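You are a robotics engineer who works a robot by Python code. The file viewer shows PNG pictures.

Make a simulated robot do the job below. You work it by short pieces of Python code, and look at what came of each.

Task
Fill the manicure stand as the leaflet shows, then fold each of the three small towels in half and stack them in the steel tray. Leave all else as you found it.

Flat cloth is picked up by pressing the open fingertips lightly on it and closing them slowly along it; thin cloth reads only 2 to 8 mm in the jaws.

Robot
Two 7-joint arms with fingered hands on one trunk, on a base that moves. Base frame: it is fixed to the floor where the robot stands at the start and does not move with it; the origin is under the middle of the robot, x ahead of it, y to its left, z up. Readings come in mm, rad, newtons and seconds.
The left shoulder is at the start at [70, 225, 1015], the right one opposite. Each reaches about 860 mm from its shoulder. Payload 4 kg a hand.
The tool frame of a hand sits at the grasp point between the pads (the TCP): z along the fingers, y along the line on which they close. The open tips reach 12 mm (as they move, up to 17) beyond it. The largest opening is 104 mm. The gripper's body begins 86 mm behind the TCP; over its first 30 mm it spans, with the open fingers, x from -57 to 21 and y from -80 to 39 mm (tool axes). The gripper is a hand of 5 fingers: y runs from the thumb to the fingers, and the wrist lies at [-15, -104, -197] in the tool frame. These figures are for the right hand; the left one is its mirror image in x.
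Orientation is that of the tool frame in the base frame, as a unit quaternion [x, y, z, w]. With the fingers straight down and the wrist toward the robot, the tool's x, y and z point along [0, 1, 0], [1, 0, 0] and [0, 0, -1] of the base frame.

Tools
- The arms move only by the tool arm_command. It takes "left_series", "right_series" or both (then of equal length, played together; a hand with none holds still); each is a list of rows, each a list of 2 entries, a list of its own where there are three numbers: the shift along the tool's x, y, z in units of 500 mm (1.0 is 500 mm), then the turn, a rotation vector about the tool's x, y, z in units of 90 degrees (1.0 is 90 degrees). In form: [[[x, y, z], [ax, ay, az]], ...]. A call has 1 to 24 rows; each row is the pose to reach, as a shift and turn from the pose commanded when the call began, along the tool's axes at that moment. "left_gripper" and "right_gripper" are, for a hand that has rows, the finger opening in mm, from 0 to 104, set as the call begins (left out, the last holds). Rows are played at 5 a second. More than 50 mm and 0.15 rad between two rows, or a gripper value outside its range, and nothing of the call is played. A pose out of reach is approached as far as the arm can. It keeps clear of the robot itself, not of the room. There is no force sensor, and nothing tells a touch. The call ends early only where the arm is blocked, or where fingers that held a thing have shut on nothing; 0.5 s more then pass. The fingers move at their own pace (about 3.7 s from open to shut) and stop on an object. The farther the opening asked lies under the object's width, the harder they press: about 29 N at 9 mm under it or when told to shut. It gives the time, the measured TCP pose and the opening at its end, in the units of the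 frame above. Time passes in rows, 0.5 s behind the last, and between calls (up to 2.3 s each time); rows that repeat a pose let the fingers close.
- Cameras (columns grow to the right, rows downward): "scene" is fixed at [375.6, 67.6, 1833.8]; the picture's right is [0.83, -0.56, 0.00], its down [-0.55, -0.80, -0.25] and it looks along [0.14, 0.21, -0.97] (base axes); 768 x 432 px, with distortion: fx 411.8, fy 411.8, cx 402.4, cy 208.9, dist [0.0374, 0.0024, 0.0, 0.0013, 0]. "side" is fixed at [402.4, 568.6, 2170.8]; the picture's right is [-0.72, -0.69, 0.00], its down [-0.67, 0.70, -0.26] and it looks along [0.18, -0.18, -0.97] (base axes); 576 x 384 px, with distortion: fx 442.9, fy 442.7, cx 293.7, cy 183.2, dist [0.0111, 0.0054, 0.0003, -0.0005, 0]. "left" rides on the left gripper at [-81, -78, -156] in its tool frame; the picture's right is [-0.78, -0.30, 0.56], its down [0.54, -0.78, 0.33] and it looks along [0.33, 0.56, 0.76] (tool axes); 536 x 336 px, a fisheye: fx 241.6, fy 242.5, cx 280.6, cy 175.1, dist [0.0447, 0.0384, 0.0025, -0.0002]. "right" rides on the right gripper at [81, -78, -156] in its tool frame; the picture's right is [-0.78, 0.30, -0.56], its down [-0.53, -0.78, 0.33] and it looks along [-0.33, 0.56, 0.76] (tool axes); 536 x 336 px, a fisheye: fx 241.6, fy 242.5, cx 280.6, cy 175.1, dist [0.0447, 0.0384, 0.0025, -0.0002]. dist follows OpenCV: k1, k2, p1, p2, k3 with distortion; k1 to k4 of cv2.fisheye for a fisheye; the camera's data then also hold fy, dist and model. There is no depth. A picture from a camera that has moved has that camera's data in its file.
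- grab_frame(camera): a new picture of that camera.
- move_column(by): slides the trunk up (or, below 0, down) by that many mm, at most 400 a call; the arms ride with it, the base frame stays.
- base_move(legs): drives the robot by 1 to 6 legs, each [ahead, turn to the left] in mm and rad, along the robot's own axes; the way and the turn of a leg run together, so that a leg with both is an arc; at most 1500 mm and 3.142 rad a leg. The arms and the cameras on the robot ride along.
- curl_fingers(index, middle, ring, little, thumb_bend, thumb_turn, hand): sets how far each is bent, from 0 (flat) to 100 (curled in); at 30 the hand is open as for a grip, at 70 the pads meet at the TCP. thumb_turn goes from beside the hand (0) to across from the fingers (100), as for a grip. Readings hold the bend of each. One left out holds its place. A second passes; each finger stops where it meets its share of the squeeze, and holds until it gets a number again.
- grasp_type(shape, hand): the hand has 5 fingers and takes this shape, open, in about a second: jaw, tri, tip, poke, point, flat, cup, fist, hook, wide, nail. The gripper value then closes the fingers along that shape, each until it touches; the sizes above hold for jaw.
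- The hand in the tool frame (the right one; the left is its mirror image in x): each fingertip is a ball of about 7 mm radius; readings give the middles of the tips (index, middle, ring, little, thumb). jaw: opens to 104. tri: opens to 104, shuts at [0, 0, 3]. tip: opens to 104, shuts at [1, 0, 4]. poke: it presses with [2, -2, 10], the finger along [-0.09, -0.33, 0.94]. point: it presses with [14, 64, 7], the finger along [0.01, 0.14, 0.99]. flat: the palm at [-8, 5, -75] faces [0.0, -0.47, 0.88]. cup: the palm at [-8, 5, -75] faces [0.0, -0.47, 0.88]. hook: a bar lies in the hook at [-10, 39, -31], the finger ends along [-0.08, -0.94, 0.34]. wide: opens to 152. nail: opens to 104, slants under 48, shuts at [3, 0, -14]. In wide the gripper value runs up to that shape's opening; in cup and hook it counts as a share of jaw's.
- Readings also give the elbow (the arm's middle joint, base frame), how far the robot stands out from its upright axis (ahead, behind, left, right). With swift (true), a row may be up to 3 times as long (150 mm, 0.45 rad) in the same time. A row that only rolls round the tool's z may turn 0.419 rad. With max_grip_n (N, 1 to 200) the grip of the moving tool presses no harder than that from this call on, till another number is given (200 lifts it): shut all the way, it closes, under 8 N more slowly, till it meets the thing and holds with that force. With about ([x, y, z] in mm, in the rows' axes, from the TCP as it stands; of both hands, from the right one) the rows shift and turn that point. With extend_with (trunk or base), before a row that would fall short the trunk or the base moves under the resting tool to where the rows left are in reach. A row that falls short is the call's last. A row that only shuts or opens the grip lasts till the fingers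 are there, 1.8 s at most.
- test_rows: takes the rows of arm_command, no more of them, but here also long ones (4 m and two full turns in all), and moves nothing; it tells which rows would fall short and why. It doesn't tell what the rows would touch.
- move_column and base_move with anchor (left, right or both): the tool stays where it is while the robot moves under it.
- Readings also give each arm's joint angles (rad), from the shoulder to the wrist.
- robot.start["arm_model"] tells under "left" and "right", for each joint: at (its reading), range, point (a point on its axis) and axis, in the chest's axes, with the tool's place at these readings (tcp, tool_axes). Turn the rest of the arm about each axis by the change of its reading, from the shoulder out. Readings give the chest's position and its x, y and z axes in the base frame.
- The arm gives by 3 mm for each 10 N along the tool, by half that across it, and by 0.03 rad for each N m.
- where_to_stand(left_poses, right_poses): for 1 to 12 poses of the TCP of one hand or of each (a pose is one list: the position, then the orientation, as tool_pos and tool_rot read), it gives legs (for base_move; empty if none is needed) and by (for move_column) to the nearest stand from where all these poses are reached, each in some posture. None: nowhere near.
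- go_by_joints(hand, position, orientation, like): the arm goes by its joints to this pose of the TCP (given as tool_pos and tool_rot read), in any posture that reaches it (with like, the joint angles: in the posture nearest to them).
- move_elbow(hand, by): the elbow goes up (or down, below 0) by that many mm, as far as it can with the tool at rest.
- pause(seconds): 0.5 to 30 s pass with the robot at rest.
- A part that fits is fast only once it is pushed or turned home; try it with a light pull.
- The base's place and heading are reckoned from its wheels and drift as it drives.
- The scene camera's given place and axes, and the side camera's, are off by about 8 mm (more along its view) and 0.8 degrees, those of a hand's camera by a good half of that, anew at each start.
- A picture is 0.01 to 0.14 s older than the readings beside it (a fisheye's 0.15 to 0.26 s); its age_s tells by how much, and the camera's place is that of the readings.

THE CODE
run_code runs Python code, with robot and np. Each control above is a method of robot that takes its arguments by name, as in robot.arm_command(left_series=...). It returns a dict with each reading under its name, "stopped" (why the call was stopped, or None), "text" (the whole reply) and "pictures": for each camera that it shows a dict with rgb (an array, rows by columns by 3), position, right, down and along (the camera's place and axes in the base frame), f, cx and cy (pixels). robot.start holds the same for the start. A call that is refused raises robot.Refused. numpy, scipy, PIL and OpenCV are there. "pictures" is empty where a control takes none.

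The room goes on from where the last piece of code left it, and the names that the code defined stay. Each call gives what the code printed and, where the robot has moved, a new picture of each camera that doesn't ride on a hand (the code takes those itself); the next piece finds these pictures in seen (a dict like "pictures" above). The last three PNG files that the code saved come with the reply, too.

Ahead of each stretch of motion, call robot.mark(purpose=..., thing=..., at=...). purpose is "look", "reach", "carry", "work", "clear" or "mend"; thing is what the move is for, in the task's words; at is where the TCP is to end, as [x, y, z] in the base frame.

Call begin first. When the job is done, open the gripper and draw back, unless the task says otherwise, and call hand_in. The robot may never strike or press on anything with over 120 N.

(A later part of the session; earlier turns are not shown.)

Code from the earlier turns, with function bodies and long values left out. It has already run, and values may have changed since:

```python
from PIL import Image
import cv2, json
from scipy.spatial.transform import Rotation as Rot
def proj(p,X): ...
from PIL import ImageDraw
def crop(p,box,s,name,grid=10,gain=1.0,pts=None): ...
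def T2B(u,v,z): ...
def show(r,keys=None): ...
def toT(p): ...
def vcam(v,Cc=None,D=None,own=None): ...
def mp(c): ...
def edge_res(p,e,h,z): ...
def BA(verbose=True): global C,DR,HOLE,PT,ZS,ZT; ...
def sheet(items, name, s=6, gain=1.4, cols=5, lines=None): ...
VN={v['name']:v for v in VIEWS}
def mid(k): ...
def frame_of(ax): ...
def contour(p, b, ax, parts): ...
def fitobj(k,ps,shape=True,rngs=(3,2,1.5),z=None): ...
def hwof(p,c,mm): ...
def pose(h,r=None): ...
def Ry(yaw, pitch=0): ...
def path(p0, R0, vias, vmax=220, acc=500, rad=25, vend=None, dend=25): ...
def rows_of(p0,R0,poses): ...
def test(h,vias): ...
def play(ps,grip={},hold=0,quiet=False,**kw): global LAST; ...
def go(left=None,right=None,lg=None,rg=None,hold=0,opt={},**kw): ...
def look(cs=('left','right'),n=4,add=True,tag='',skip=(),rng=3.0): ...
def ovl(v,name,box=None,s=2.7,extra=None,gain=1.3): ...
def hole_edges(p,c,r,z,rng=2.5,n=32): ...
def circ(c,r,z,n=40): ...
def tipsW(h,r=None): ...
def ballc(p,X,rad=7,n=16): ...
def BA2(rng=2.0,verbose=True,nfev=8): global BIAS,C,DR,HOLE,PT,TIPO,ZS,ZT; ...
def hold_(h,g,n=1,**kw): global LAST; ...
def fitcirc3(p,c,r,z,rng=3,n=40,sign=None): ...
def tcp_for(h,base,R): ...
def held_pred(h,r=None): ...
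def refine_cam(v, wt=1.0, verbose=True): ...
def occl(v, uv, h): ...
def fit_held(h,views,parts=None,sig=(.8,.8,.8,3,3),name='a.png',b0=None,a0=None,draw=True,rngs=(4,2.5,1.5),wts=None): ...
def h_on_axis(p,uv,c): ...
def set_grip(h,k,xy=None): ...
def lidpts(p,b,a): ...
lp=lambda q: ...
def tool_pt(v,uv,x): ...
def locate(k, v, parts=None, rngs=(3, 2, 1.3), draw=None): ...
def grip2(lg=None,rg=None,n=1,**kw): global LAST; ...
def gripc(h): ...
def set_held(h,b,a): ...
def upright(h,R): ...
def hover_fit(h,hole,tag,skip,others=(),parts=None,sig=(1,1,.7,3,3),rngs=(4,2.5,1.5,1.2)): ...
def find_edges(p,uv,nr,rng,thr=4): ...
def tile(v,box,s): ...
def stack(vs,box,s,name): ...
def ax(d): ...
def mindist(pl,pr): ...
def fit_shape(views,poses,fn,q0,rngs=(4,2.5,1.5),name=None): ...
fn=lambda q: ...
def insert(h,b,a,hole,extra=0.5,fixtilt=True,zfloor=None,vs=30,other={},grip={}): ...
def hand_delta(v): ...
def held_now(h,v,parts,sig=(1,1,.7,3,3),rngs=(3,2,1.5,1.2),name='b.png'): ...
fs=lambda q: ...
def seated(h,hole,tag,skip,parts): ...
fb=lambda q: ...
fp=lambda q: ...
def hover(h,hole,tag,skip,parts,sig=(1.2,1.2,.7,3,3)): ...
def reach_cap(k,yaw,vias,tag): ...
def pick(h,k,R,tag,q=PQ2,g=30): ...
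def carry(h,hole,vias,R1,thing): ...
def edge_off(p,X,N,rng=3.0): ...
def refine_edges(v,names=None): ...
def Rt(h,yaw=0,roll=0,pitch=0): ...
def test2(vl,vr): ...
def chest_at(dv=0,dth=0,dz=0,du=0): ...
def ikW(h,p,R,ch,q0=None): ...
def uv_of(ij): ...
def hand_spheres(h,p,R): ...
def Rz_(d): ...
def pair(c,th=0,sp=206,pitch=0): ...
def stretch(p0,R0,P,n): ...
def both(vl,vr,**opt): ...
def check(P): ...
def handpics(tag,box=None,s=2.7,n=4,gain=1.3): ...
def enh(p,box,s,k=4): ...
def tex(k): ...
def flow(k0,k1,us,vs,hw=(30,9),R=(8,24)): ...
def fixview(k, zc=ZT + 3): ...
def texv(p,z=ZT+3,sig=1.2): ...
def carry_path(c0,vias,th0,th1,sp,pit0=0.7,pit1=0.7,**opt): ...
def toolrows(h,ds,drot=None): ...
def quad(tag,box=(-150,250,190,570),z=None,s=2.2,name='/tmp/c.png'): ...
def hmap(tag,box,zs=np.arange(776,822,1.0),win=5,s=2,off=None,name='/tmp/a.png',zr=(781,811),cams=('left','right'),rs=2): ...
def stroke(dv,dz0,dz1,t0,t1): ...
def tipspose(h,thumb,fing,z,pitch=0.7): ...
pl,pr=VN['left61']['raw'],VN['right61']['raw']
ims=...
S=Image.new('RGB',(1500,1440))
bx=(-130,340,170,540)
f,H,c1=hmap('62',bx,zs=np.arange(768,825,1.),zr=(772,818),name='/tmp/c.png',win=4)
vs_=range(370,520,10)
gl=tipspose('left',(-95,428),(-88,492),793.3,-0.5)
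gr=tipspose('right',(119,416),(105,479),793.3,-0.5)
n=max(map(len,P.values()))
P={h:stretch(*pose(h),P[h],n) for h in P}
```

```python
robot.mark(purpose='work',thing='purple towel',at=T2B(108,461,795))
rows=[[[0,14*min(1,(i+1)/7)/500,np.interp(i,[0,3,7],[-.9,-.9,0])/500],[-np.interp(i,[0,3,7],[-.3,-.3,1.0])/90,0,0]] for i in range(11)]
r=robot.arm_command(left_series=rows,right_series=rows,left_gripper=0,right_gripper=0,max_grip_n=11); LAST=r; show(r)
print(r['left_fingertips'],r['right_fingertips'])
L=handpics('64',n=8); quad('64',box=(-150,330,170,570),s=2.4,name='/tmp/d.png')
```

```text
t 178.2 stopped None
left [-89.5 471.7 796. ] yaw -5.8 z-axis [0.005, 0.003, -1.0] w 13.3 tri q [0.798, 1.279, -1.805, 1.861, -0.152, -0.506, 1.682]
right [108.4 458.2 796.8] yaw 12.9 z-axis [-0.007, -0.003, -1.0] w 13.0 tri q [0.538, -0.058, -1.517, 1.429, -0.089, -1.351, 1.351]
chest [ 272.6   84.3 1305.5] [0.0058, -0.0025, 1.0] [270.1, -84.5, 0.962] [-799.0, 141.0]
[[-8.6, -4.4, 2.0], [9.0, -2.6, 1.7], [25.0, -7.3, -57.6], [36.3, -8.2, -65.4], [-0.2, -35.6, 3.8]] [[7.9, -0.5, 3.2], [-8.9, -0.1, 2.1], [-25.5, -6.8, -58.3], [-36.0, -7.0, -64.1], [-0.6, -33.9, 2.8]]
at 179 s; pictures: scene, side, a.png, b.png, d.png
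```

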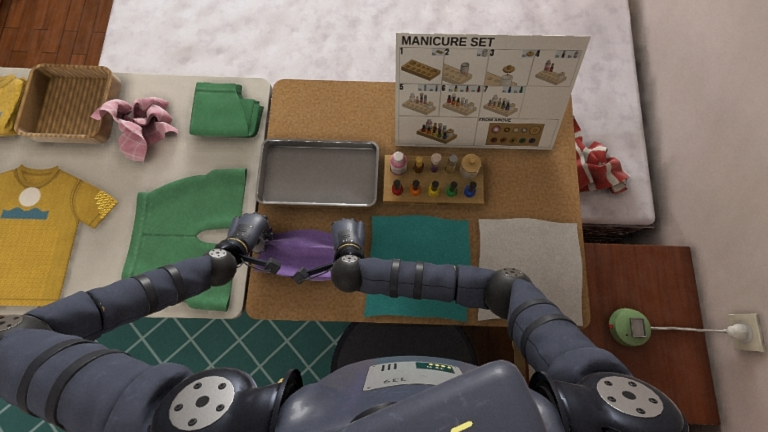

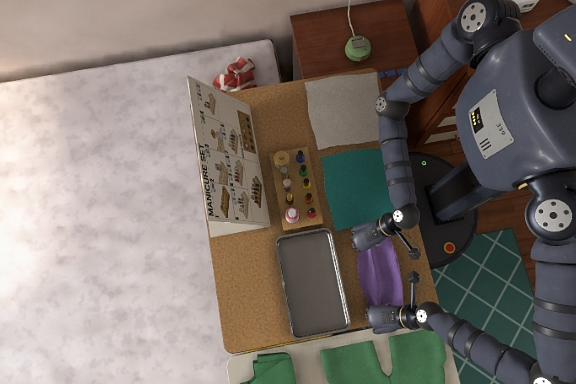

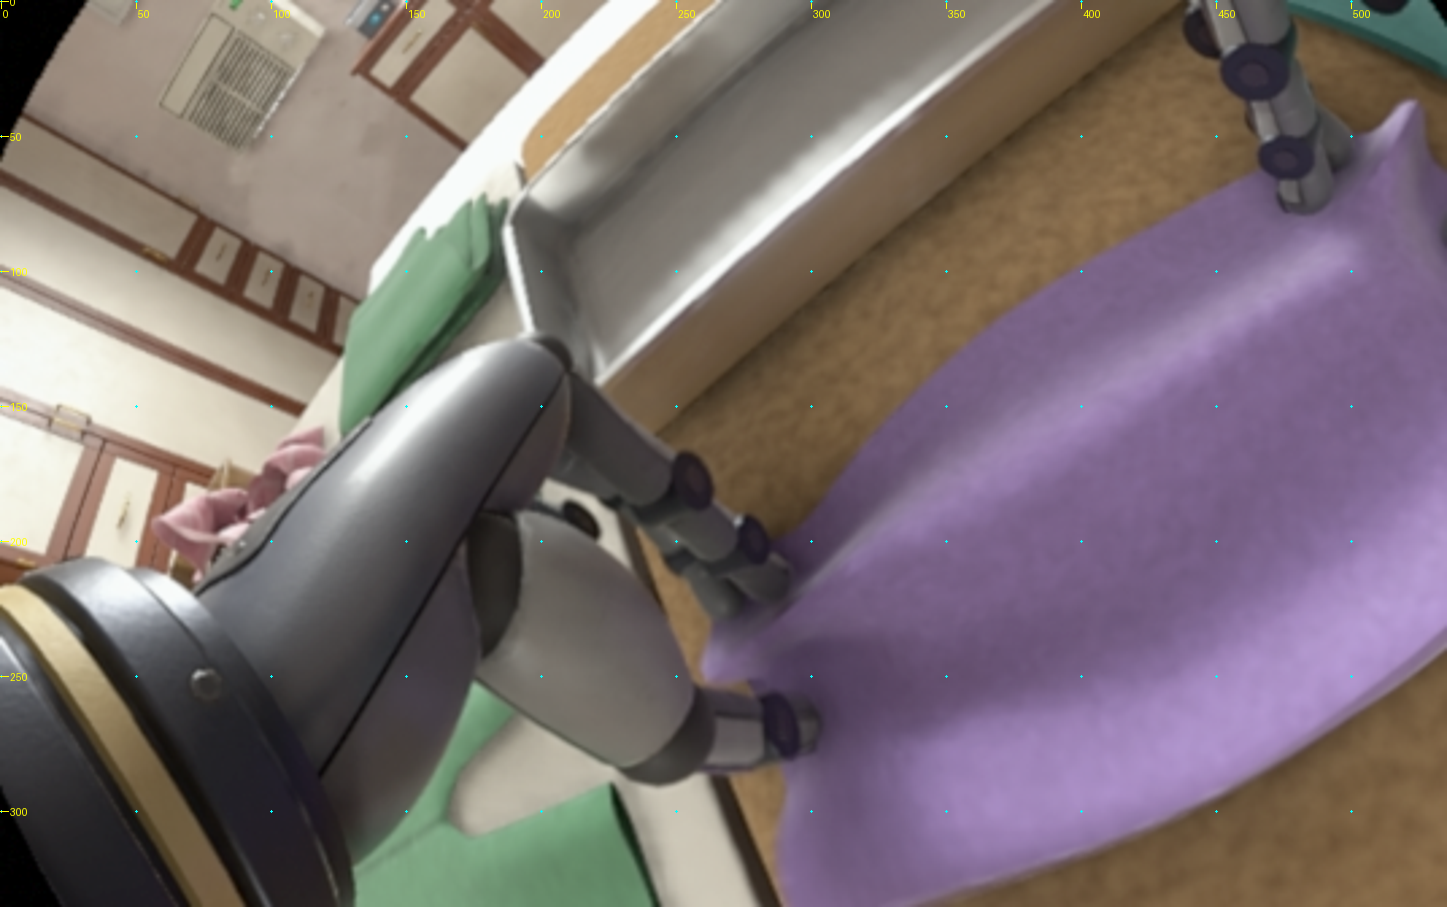

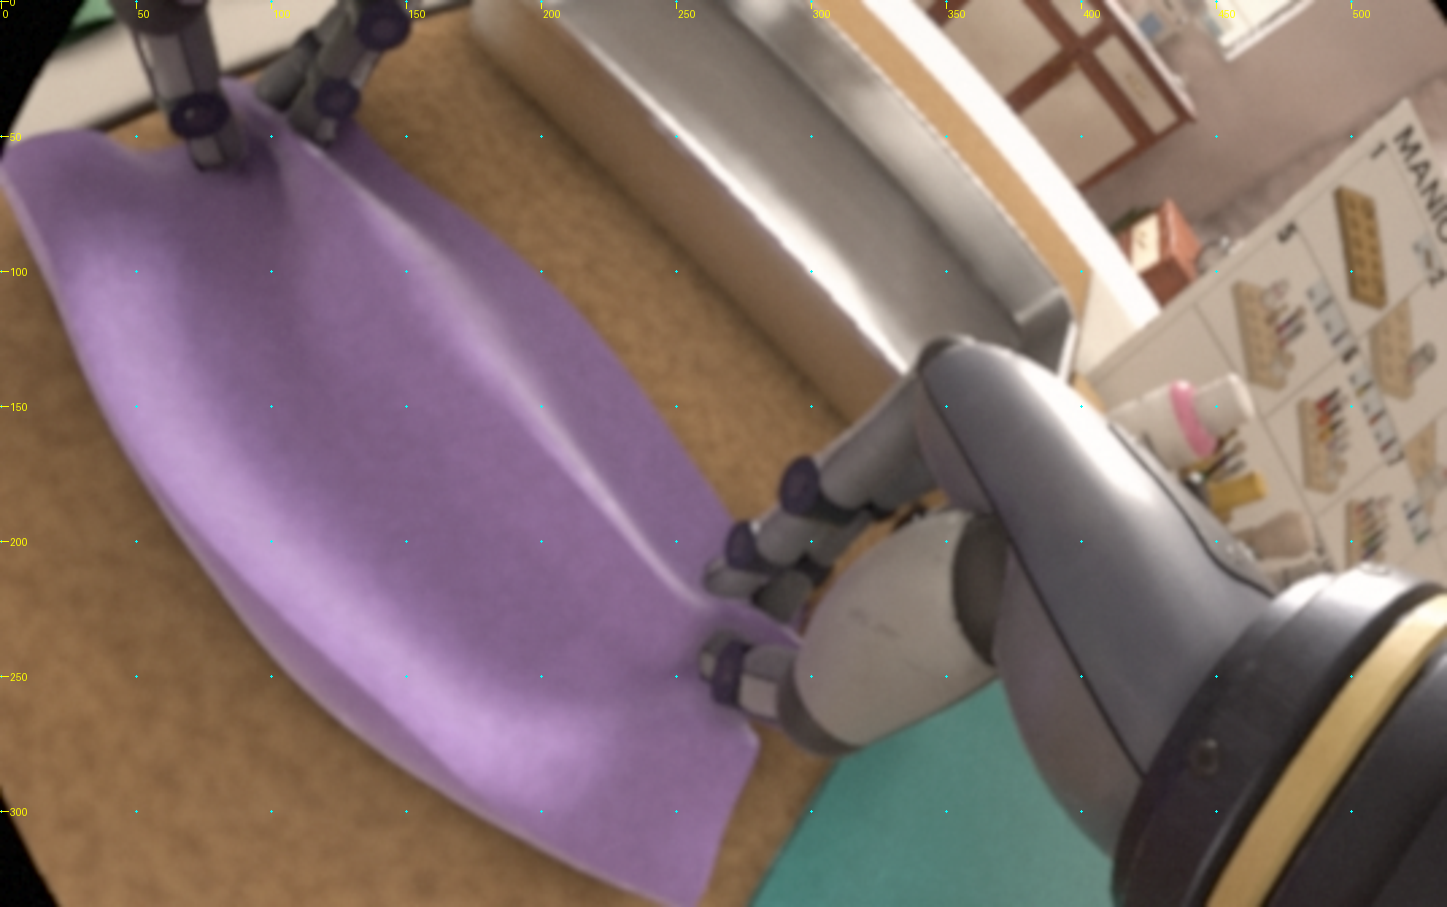

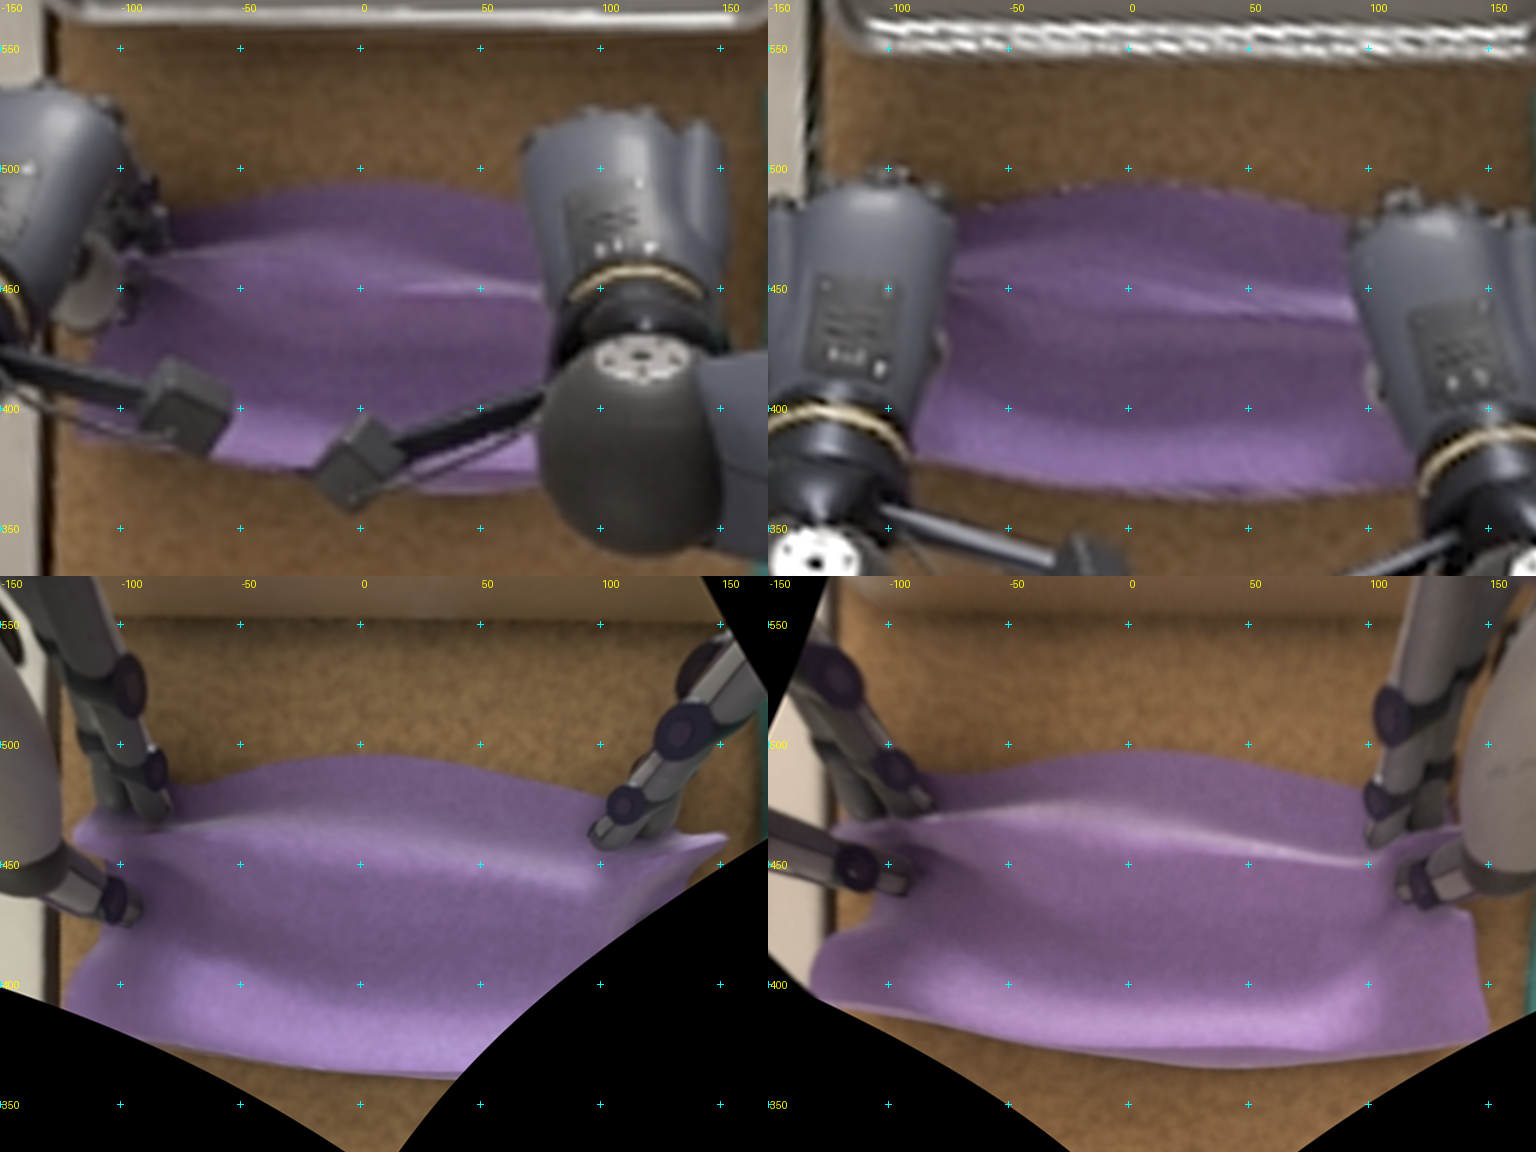

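```python
rl=[[[0,-2/500,-1.7/500],[0.7/90,0,0]]]*6; rr=[[[0,-2/500,-2.2/500],[0.7/90,0,0]]]*6
r=robot.arm_command(left_series=rl,right_series=rr,left_gripper=0,right_gripper=0,max_grip_n=12); LAST=r; show(r)
print(r['left_fingertips'],r['right_fingertips'])
L=handpics('65',n=8)
```

```text
t 180.2 stopped None
left [-89.4 471.9 796.7] yaw -5.8 z-axis [0.007, -0.004, -1.0] w 3.7 tri q [0.803, 1.285, -1.806, 1.869, -0.136, -0.513, 1.67]
right [109.  460.  797.5] yaw 12.5 z-axis [-0.006, -0.001, -1.0] w 2.2 tri q [0.536, -0.056, -1.515, 1.435, -0.096, -1.36, 1.354]
chest [ 271.5   86.4 1305.4] [0.0049, -0.0008, 1.0] [270.1, -84.4, 0.961] [-799.0, 141.0]
[[-8.6, -4.4, 2.0], [11.3, -7.0, 0.2], [25.0, -3.7, -65.7], [36.7, -6.1, -70.1], [0.0, -22.9, 1.8]] [[7.8, -3.1, 2.3], [-9.7, -2.8, 2.4], [-24.3, -4.3, -66.1], [-37.4, -5.3, -69.9], [0.5, -20.1, 2.3]]
at 180 s; pictures: scene, side, a.png, b.png
```

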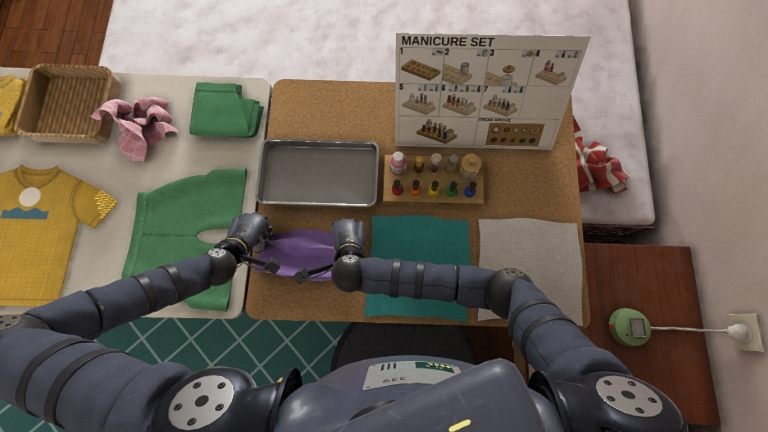

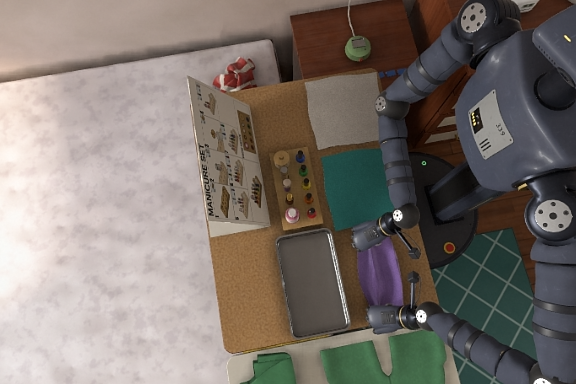

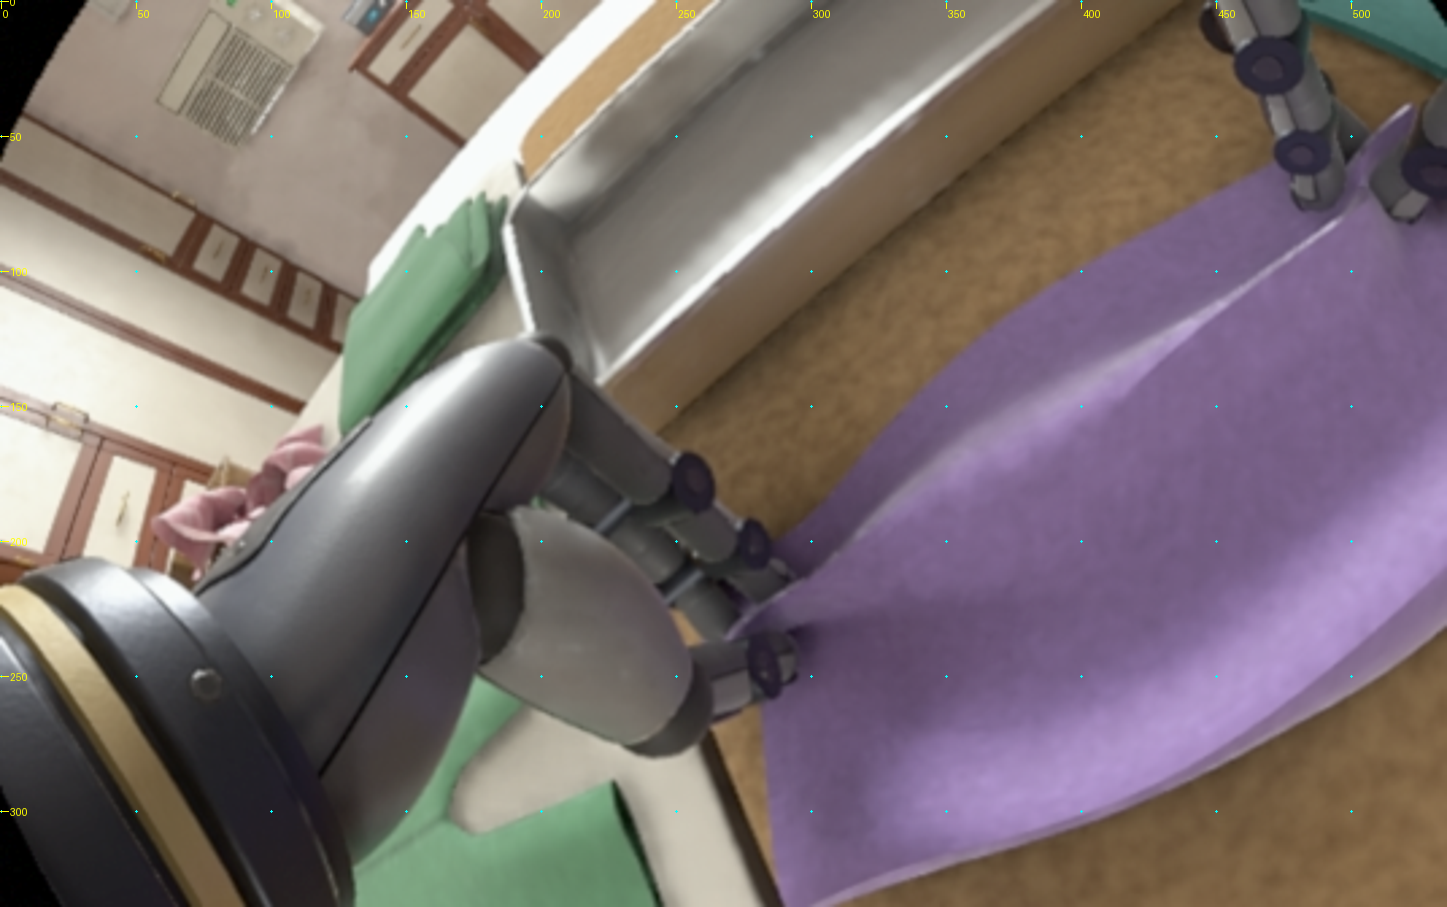

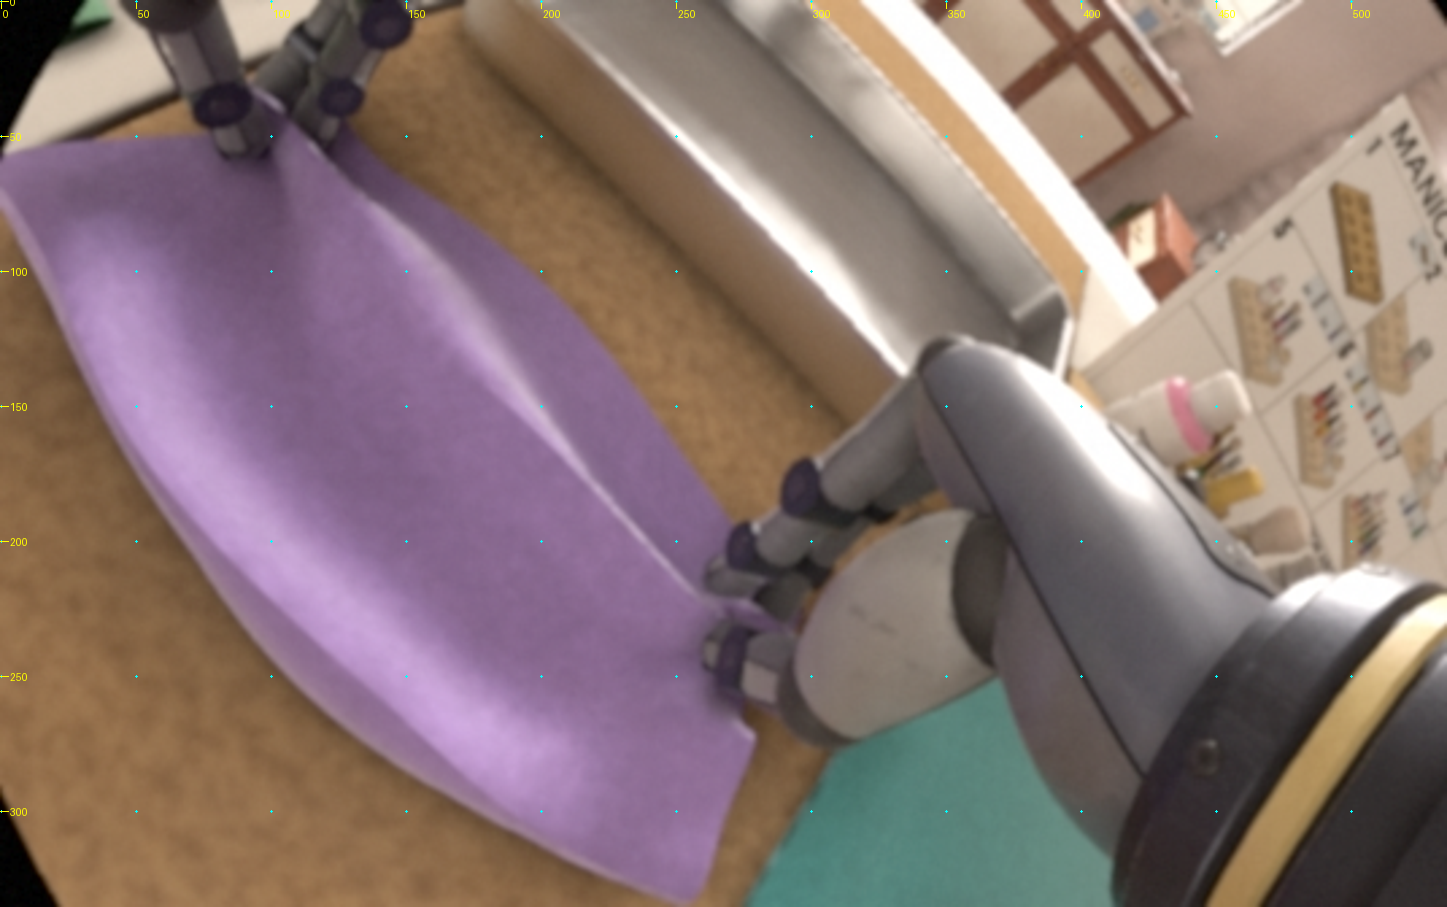

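```python
def pinchpt(h,r=None):
    r=r or LAST; t=np.array(r[h+'_fingertips']); y=((t[0,1]+t[1,1])/2+t[4,1])/2
    p,R=pose(h,r); return p+R@[0,y,3],y
PY={h:pinchpt(h)[1] for h in ('left','right')}; print(PY,[pinchpt(h)[0] for h in PY])
def pairP(c,th=0,sp=208,pitch=0.,yaw=5):
    out={}
    for h,s in (('left',-1),('right',1)):
        R=Rz_(th)@Rot.from_rotvec([np.radians(pitch),0,0]).as_matrix()@Rt(h,yaw,0)
        out[h]=(np.array(c,float)+Rz_(th)@[s*sp/2,0,0]-R@[0,PY[h],0],R)
    return out
def pvia(lst,**opt):
    V={'left':[],'right':[]}
    for it in lst:
        G_,rad=(it if isinstance(it,tuple) else (it,25))
        for h in V: V[h].append((G_[h][0],G_[h][1],rad))
    return both(V['left'],V['right'],**opt)
now={h:(pose(h)[0]+[0,0,45],pose(h)[1]) for h in PY}
P=pvia([(now,30),(pairP((22,465,940),-1.5,206,yaw=7),50),pairP((30,510,1008),-0.6,208,yaw=6)],vmax=130,acc=200)
P={h:[(pose(h)[0]+[0,0,z],pose(h)[1]) for z in (1.5,)]+P[h] for h in P}
check(P)
robot.mark(purpose='work',thing='purple towel',at=T2B(*P['right'][-1][0]))
r=play(P,hold=1)
L=handpics('66',n=6)
```

```text
{'left': np.float64(-14.299999999999999), 'right': np.float64(-11.525)} [array([-90.8, 457.7, 793.8]), array([111.5, 448.8, 794.5])]
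n 13 gap [26, 26, 26, 26, 24, 22, 20, 18, 17, 17, 17, 17, 17]
left max step 24.7 0.011
right max step 25.2 0.028
['every row is in reach']
rows 14 t 183.2 stopped None chest [ 270.7   87.6 1304.1]
left [ -71.4  525.6 1006.5] err [ 1.   0.3 -1.5] rot err deg [0.03, 0.36, -0.35] w 1.6 tips [[-8.0, -2.8, 2.0], [9.8, -6.5, 0.8], [-0.1, -21.0, 2.1]] q [1.27, 1.51, -1.64, 2.22, 0.82, -0.82, 0.88]
right [ 131.9  521.1 1006.4] err [-1.   0.7 -1.6] rot err deg [-0.13, -0.29, 0.3] w 1.6 tips [[7.8, -3.1, 2.3], [-9.7, -2.8, 2.4], [0.5, -20.1, 2.3]] q [1.1, -0.04, -1.48, 1.76, 0.47, -1.77, 1.51]
["left joints allow a turn about the tool's z of: [3.665, -2.094]", "right joints allow a turn about the tool's z of: [1.047, -3.142]"]
at 184 s; pictures: scene, side, a.png, b.png
```

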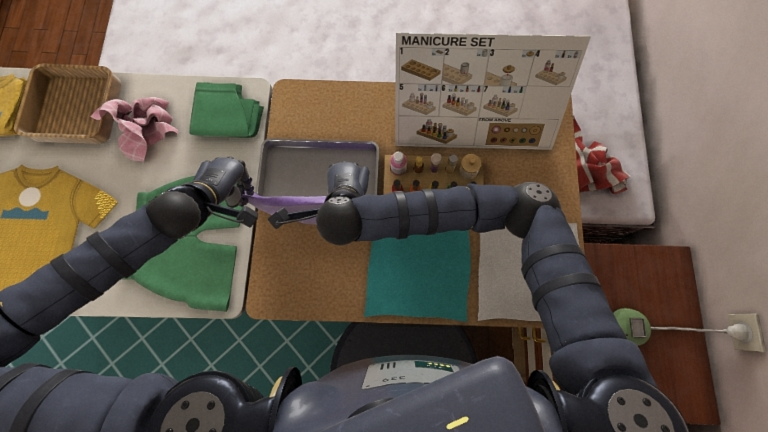

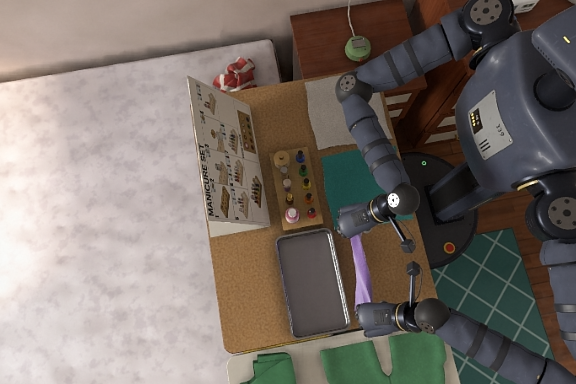

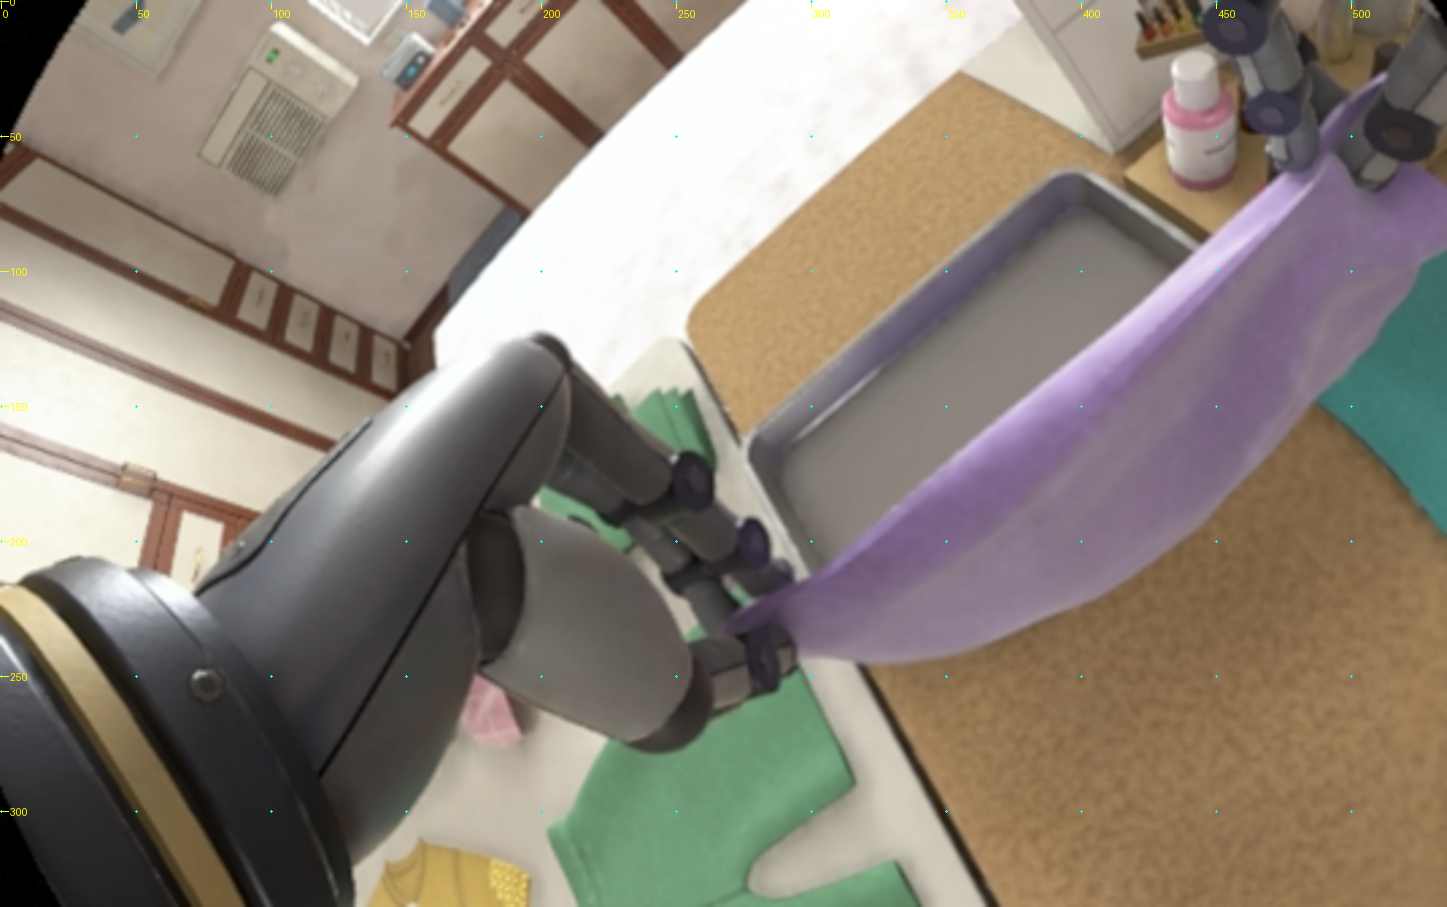

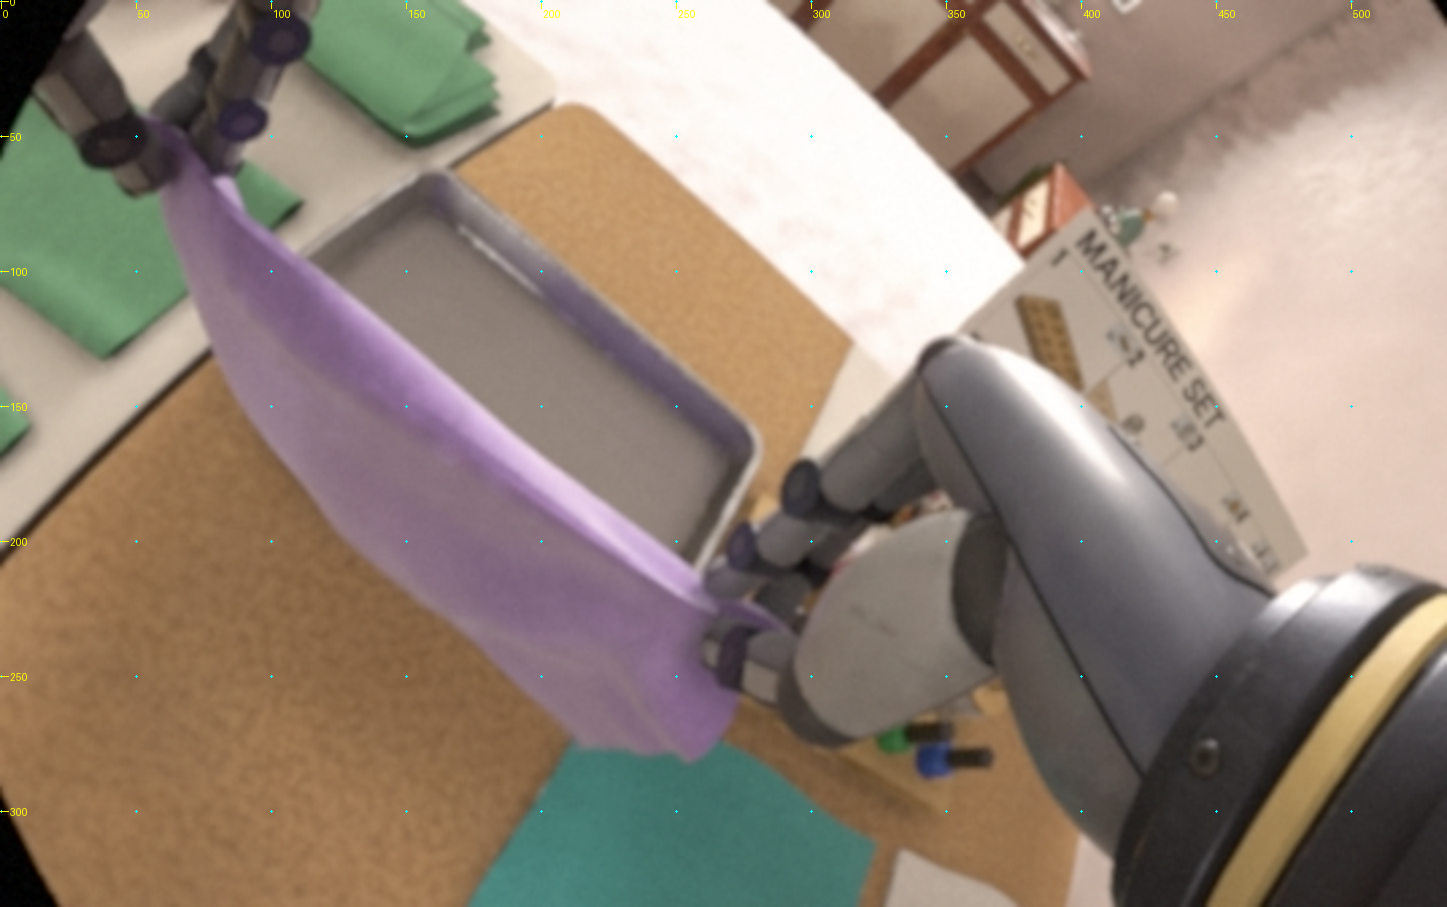

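```python
def vortho(p,v,box,s):
    u0,z0,u1,z1=box; uu,zz=np.meshgrid(np.arange(u0,u1,1/s),np.arange(z1,z0,-1/s))
    X=np.stack([uu,0*uu+v,zz],-1); uv=proj(p,X.reshape(-1,3)).reshape(*uu.shape,2).astype(np.float32)
    return cv2.remap(p['rgb'],uv[...,0],uv[...,1],cv2.INTER_CUBIC)
def vsheet(tag,v,box=(-130,760,190,1030),s=2.3,name='/tmp/c.png'):
    ims=[]
    for k in ('left','right','scene','side'):
        a=vortho(vcam(VN[k+tag]),v,box,s); im=Image.fromarray(np.clip(255*(a/255.)**(1/1.2),0,255).astype(np.uint8)); d=ImageDraw.Draw(im)
        for u in range(-(-box[0]//50)*50,box[2],50):
            d.text(((u-box[0])*s+2,2),str(u),fill='yellow')
            for z in range(-(-box[1]//50)*50,box[3],50): x,y=(u-box[0])*s,(box[3]-z)*s; d.line([x-3,y,x+3,y],fill='cyan'); d.line([x,y-3,x,y+3],fill='cyan')
        for z in range(-(-box[1]//50)*50,box[3],50): d.text((2,(box[3]-z)*s-5),str(z),fill='yellow')
        ims.append(im)
    W,H=ims[0].size; S=Image.new('RGB',(2*W,2*H))
    for i,im in enumerate(ims): S.paste(im,((i%2)*W,(i//2)*H))
    S.save(name)
L=handpics('66',n=12); look(['scene','side'],n=8,add=False,tag='66')
vsheet('66',502)
ps,pd=vcam(VN['scene66']),vcam(VN['side66'])
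A=crop(ps,(225,160,385,245),6,'/tmp/x.png',grid=20,gain=1.5); B=crop(pd,(320,200,420,330),6,'/tmp/x.png',grid=20,gain=1.5)
C_=crop(VN['left66']['raw'],(436,20,536,170),5,'/tmp/x.png',grid=20,gain=1.2); D_=crop(VN['right66']['raw'],(170,200,310,300),5,'/tmp/x.png',grid=20,gain=1.2)
S=Image.new('RGB',(1560,1300)); S.paste(A,(0,0)); S.paste(B,(960,0)); S.paste(C_,(0,520)); S.paste(D_,(520,790)); S.save('/tmp/x.png')
```

```text
at 186 s; pictures: b.png, c.png, x.png
```

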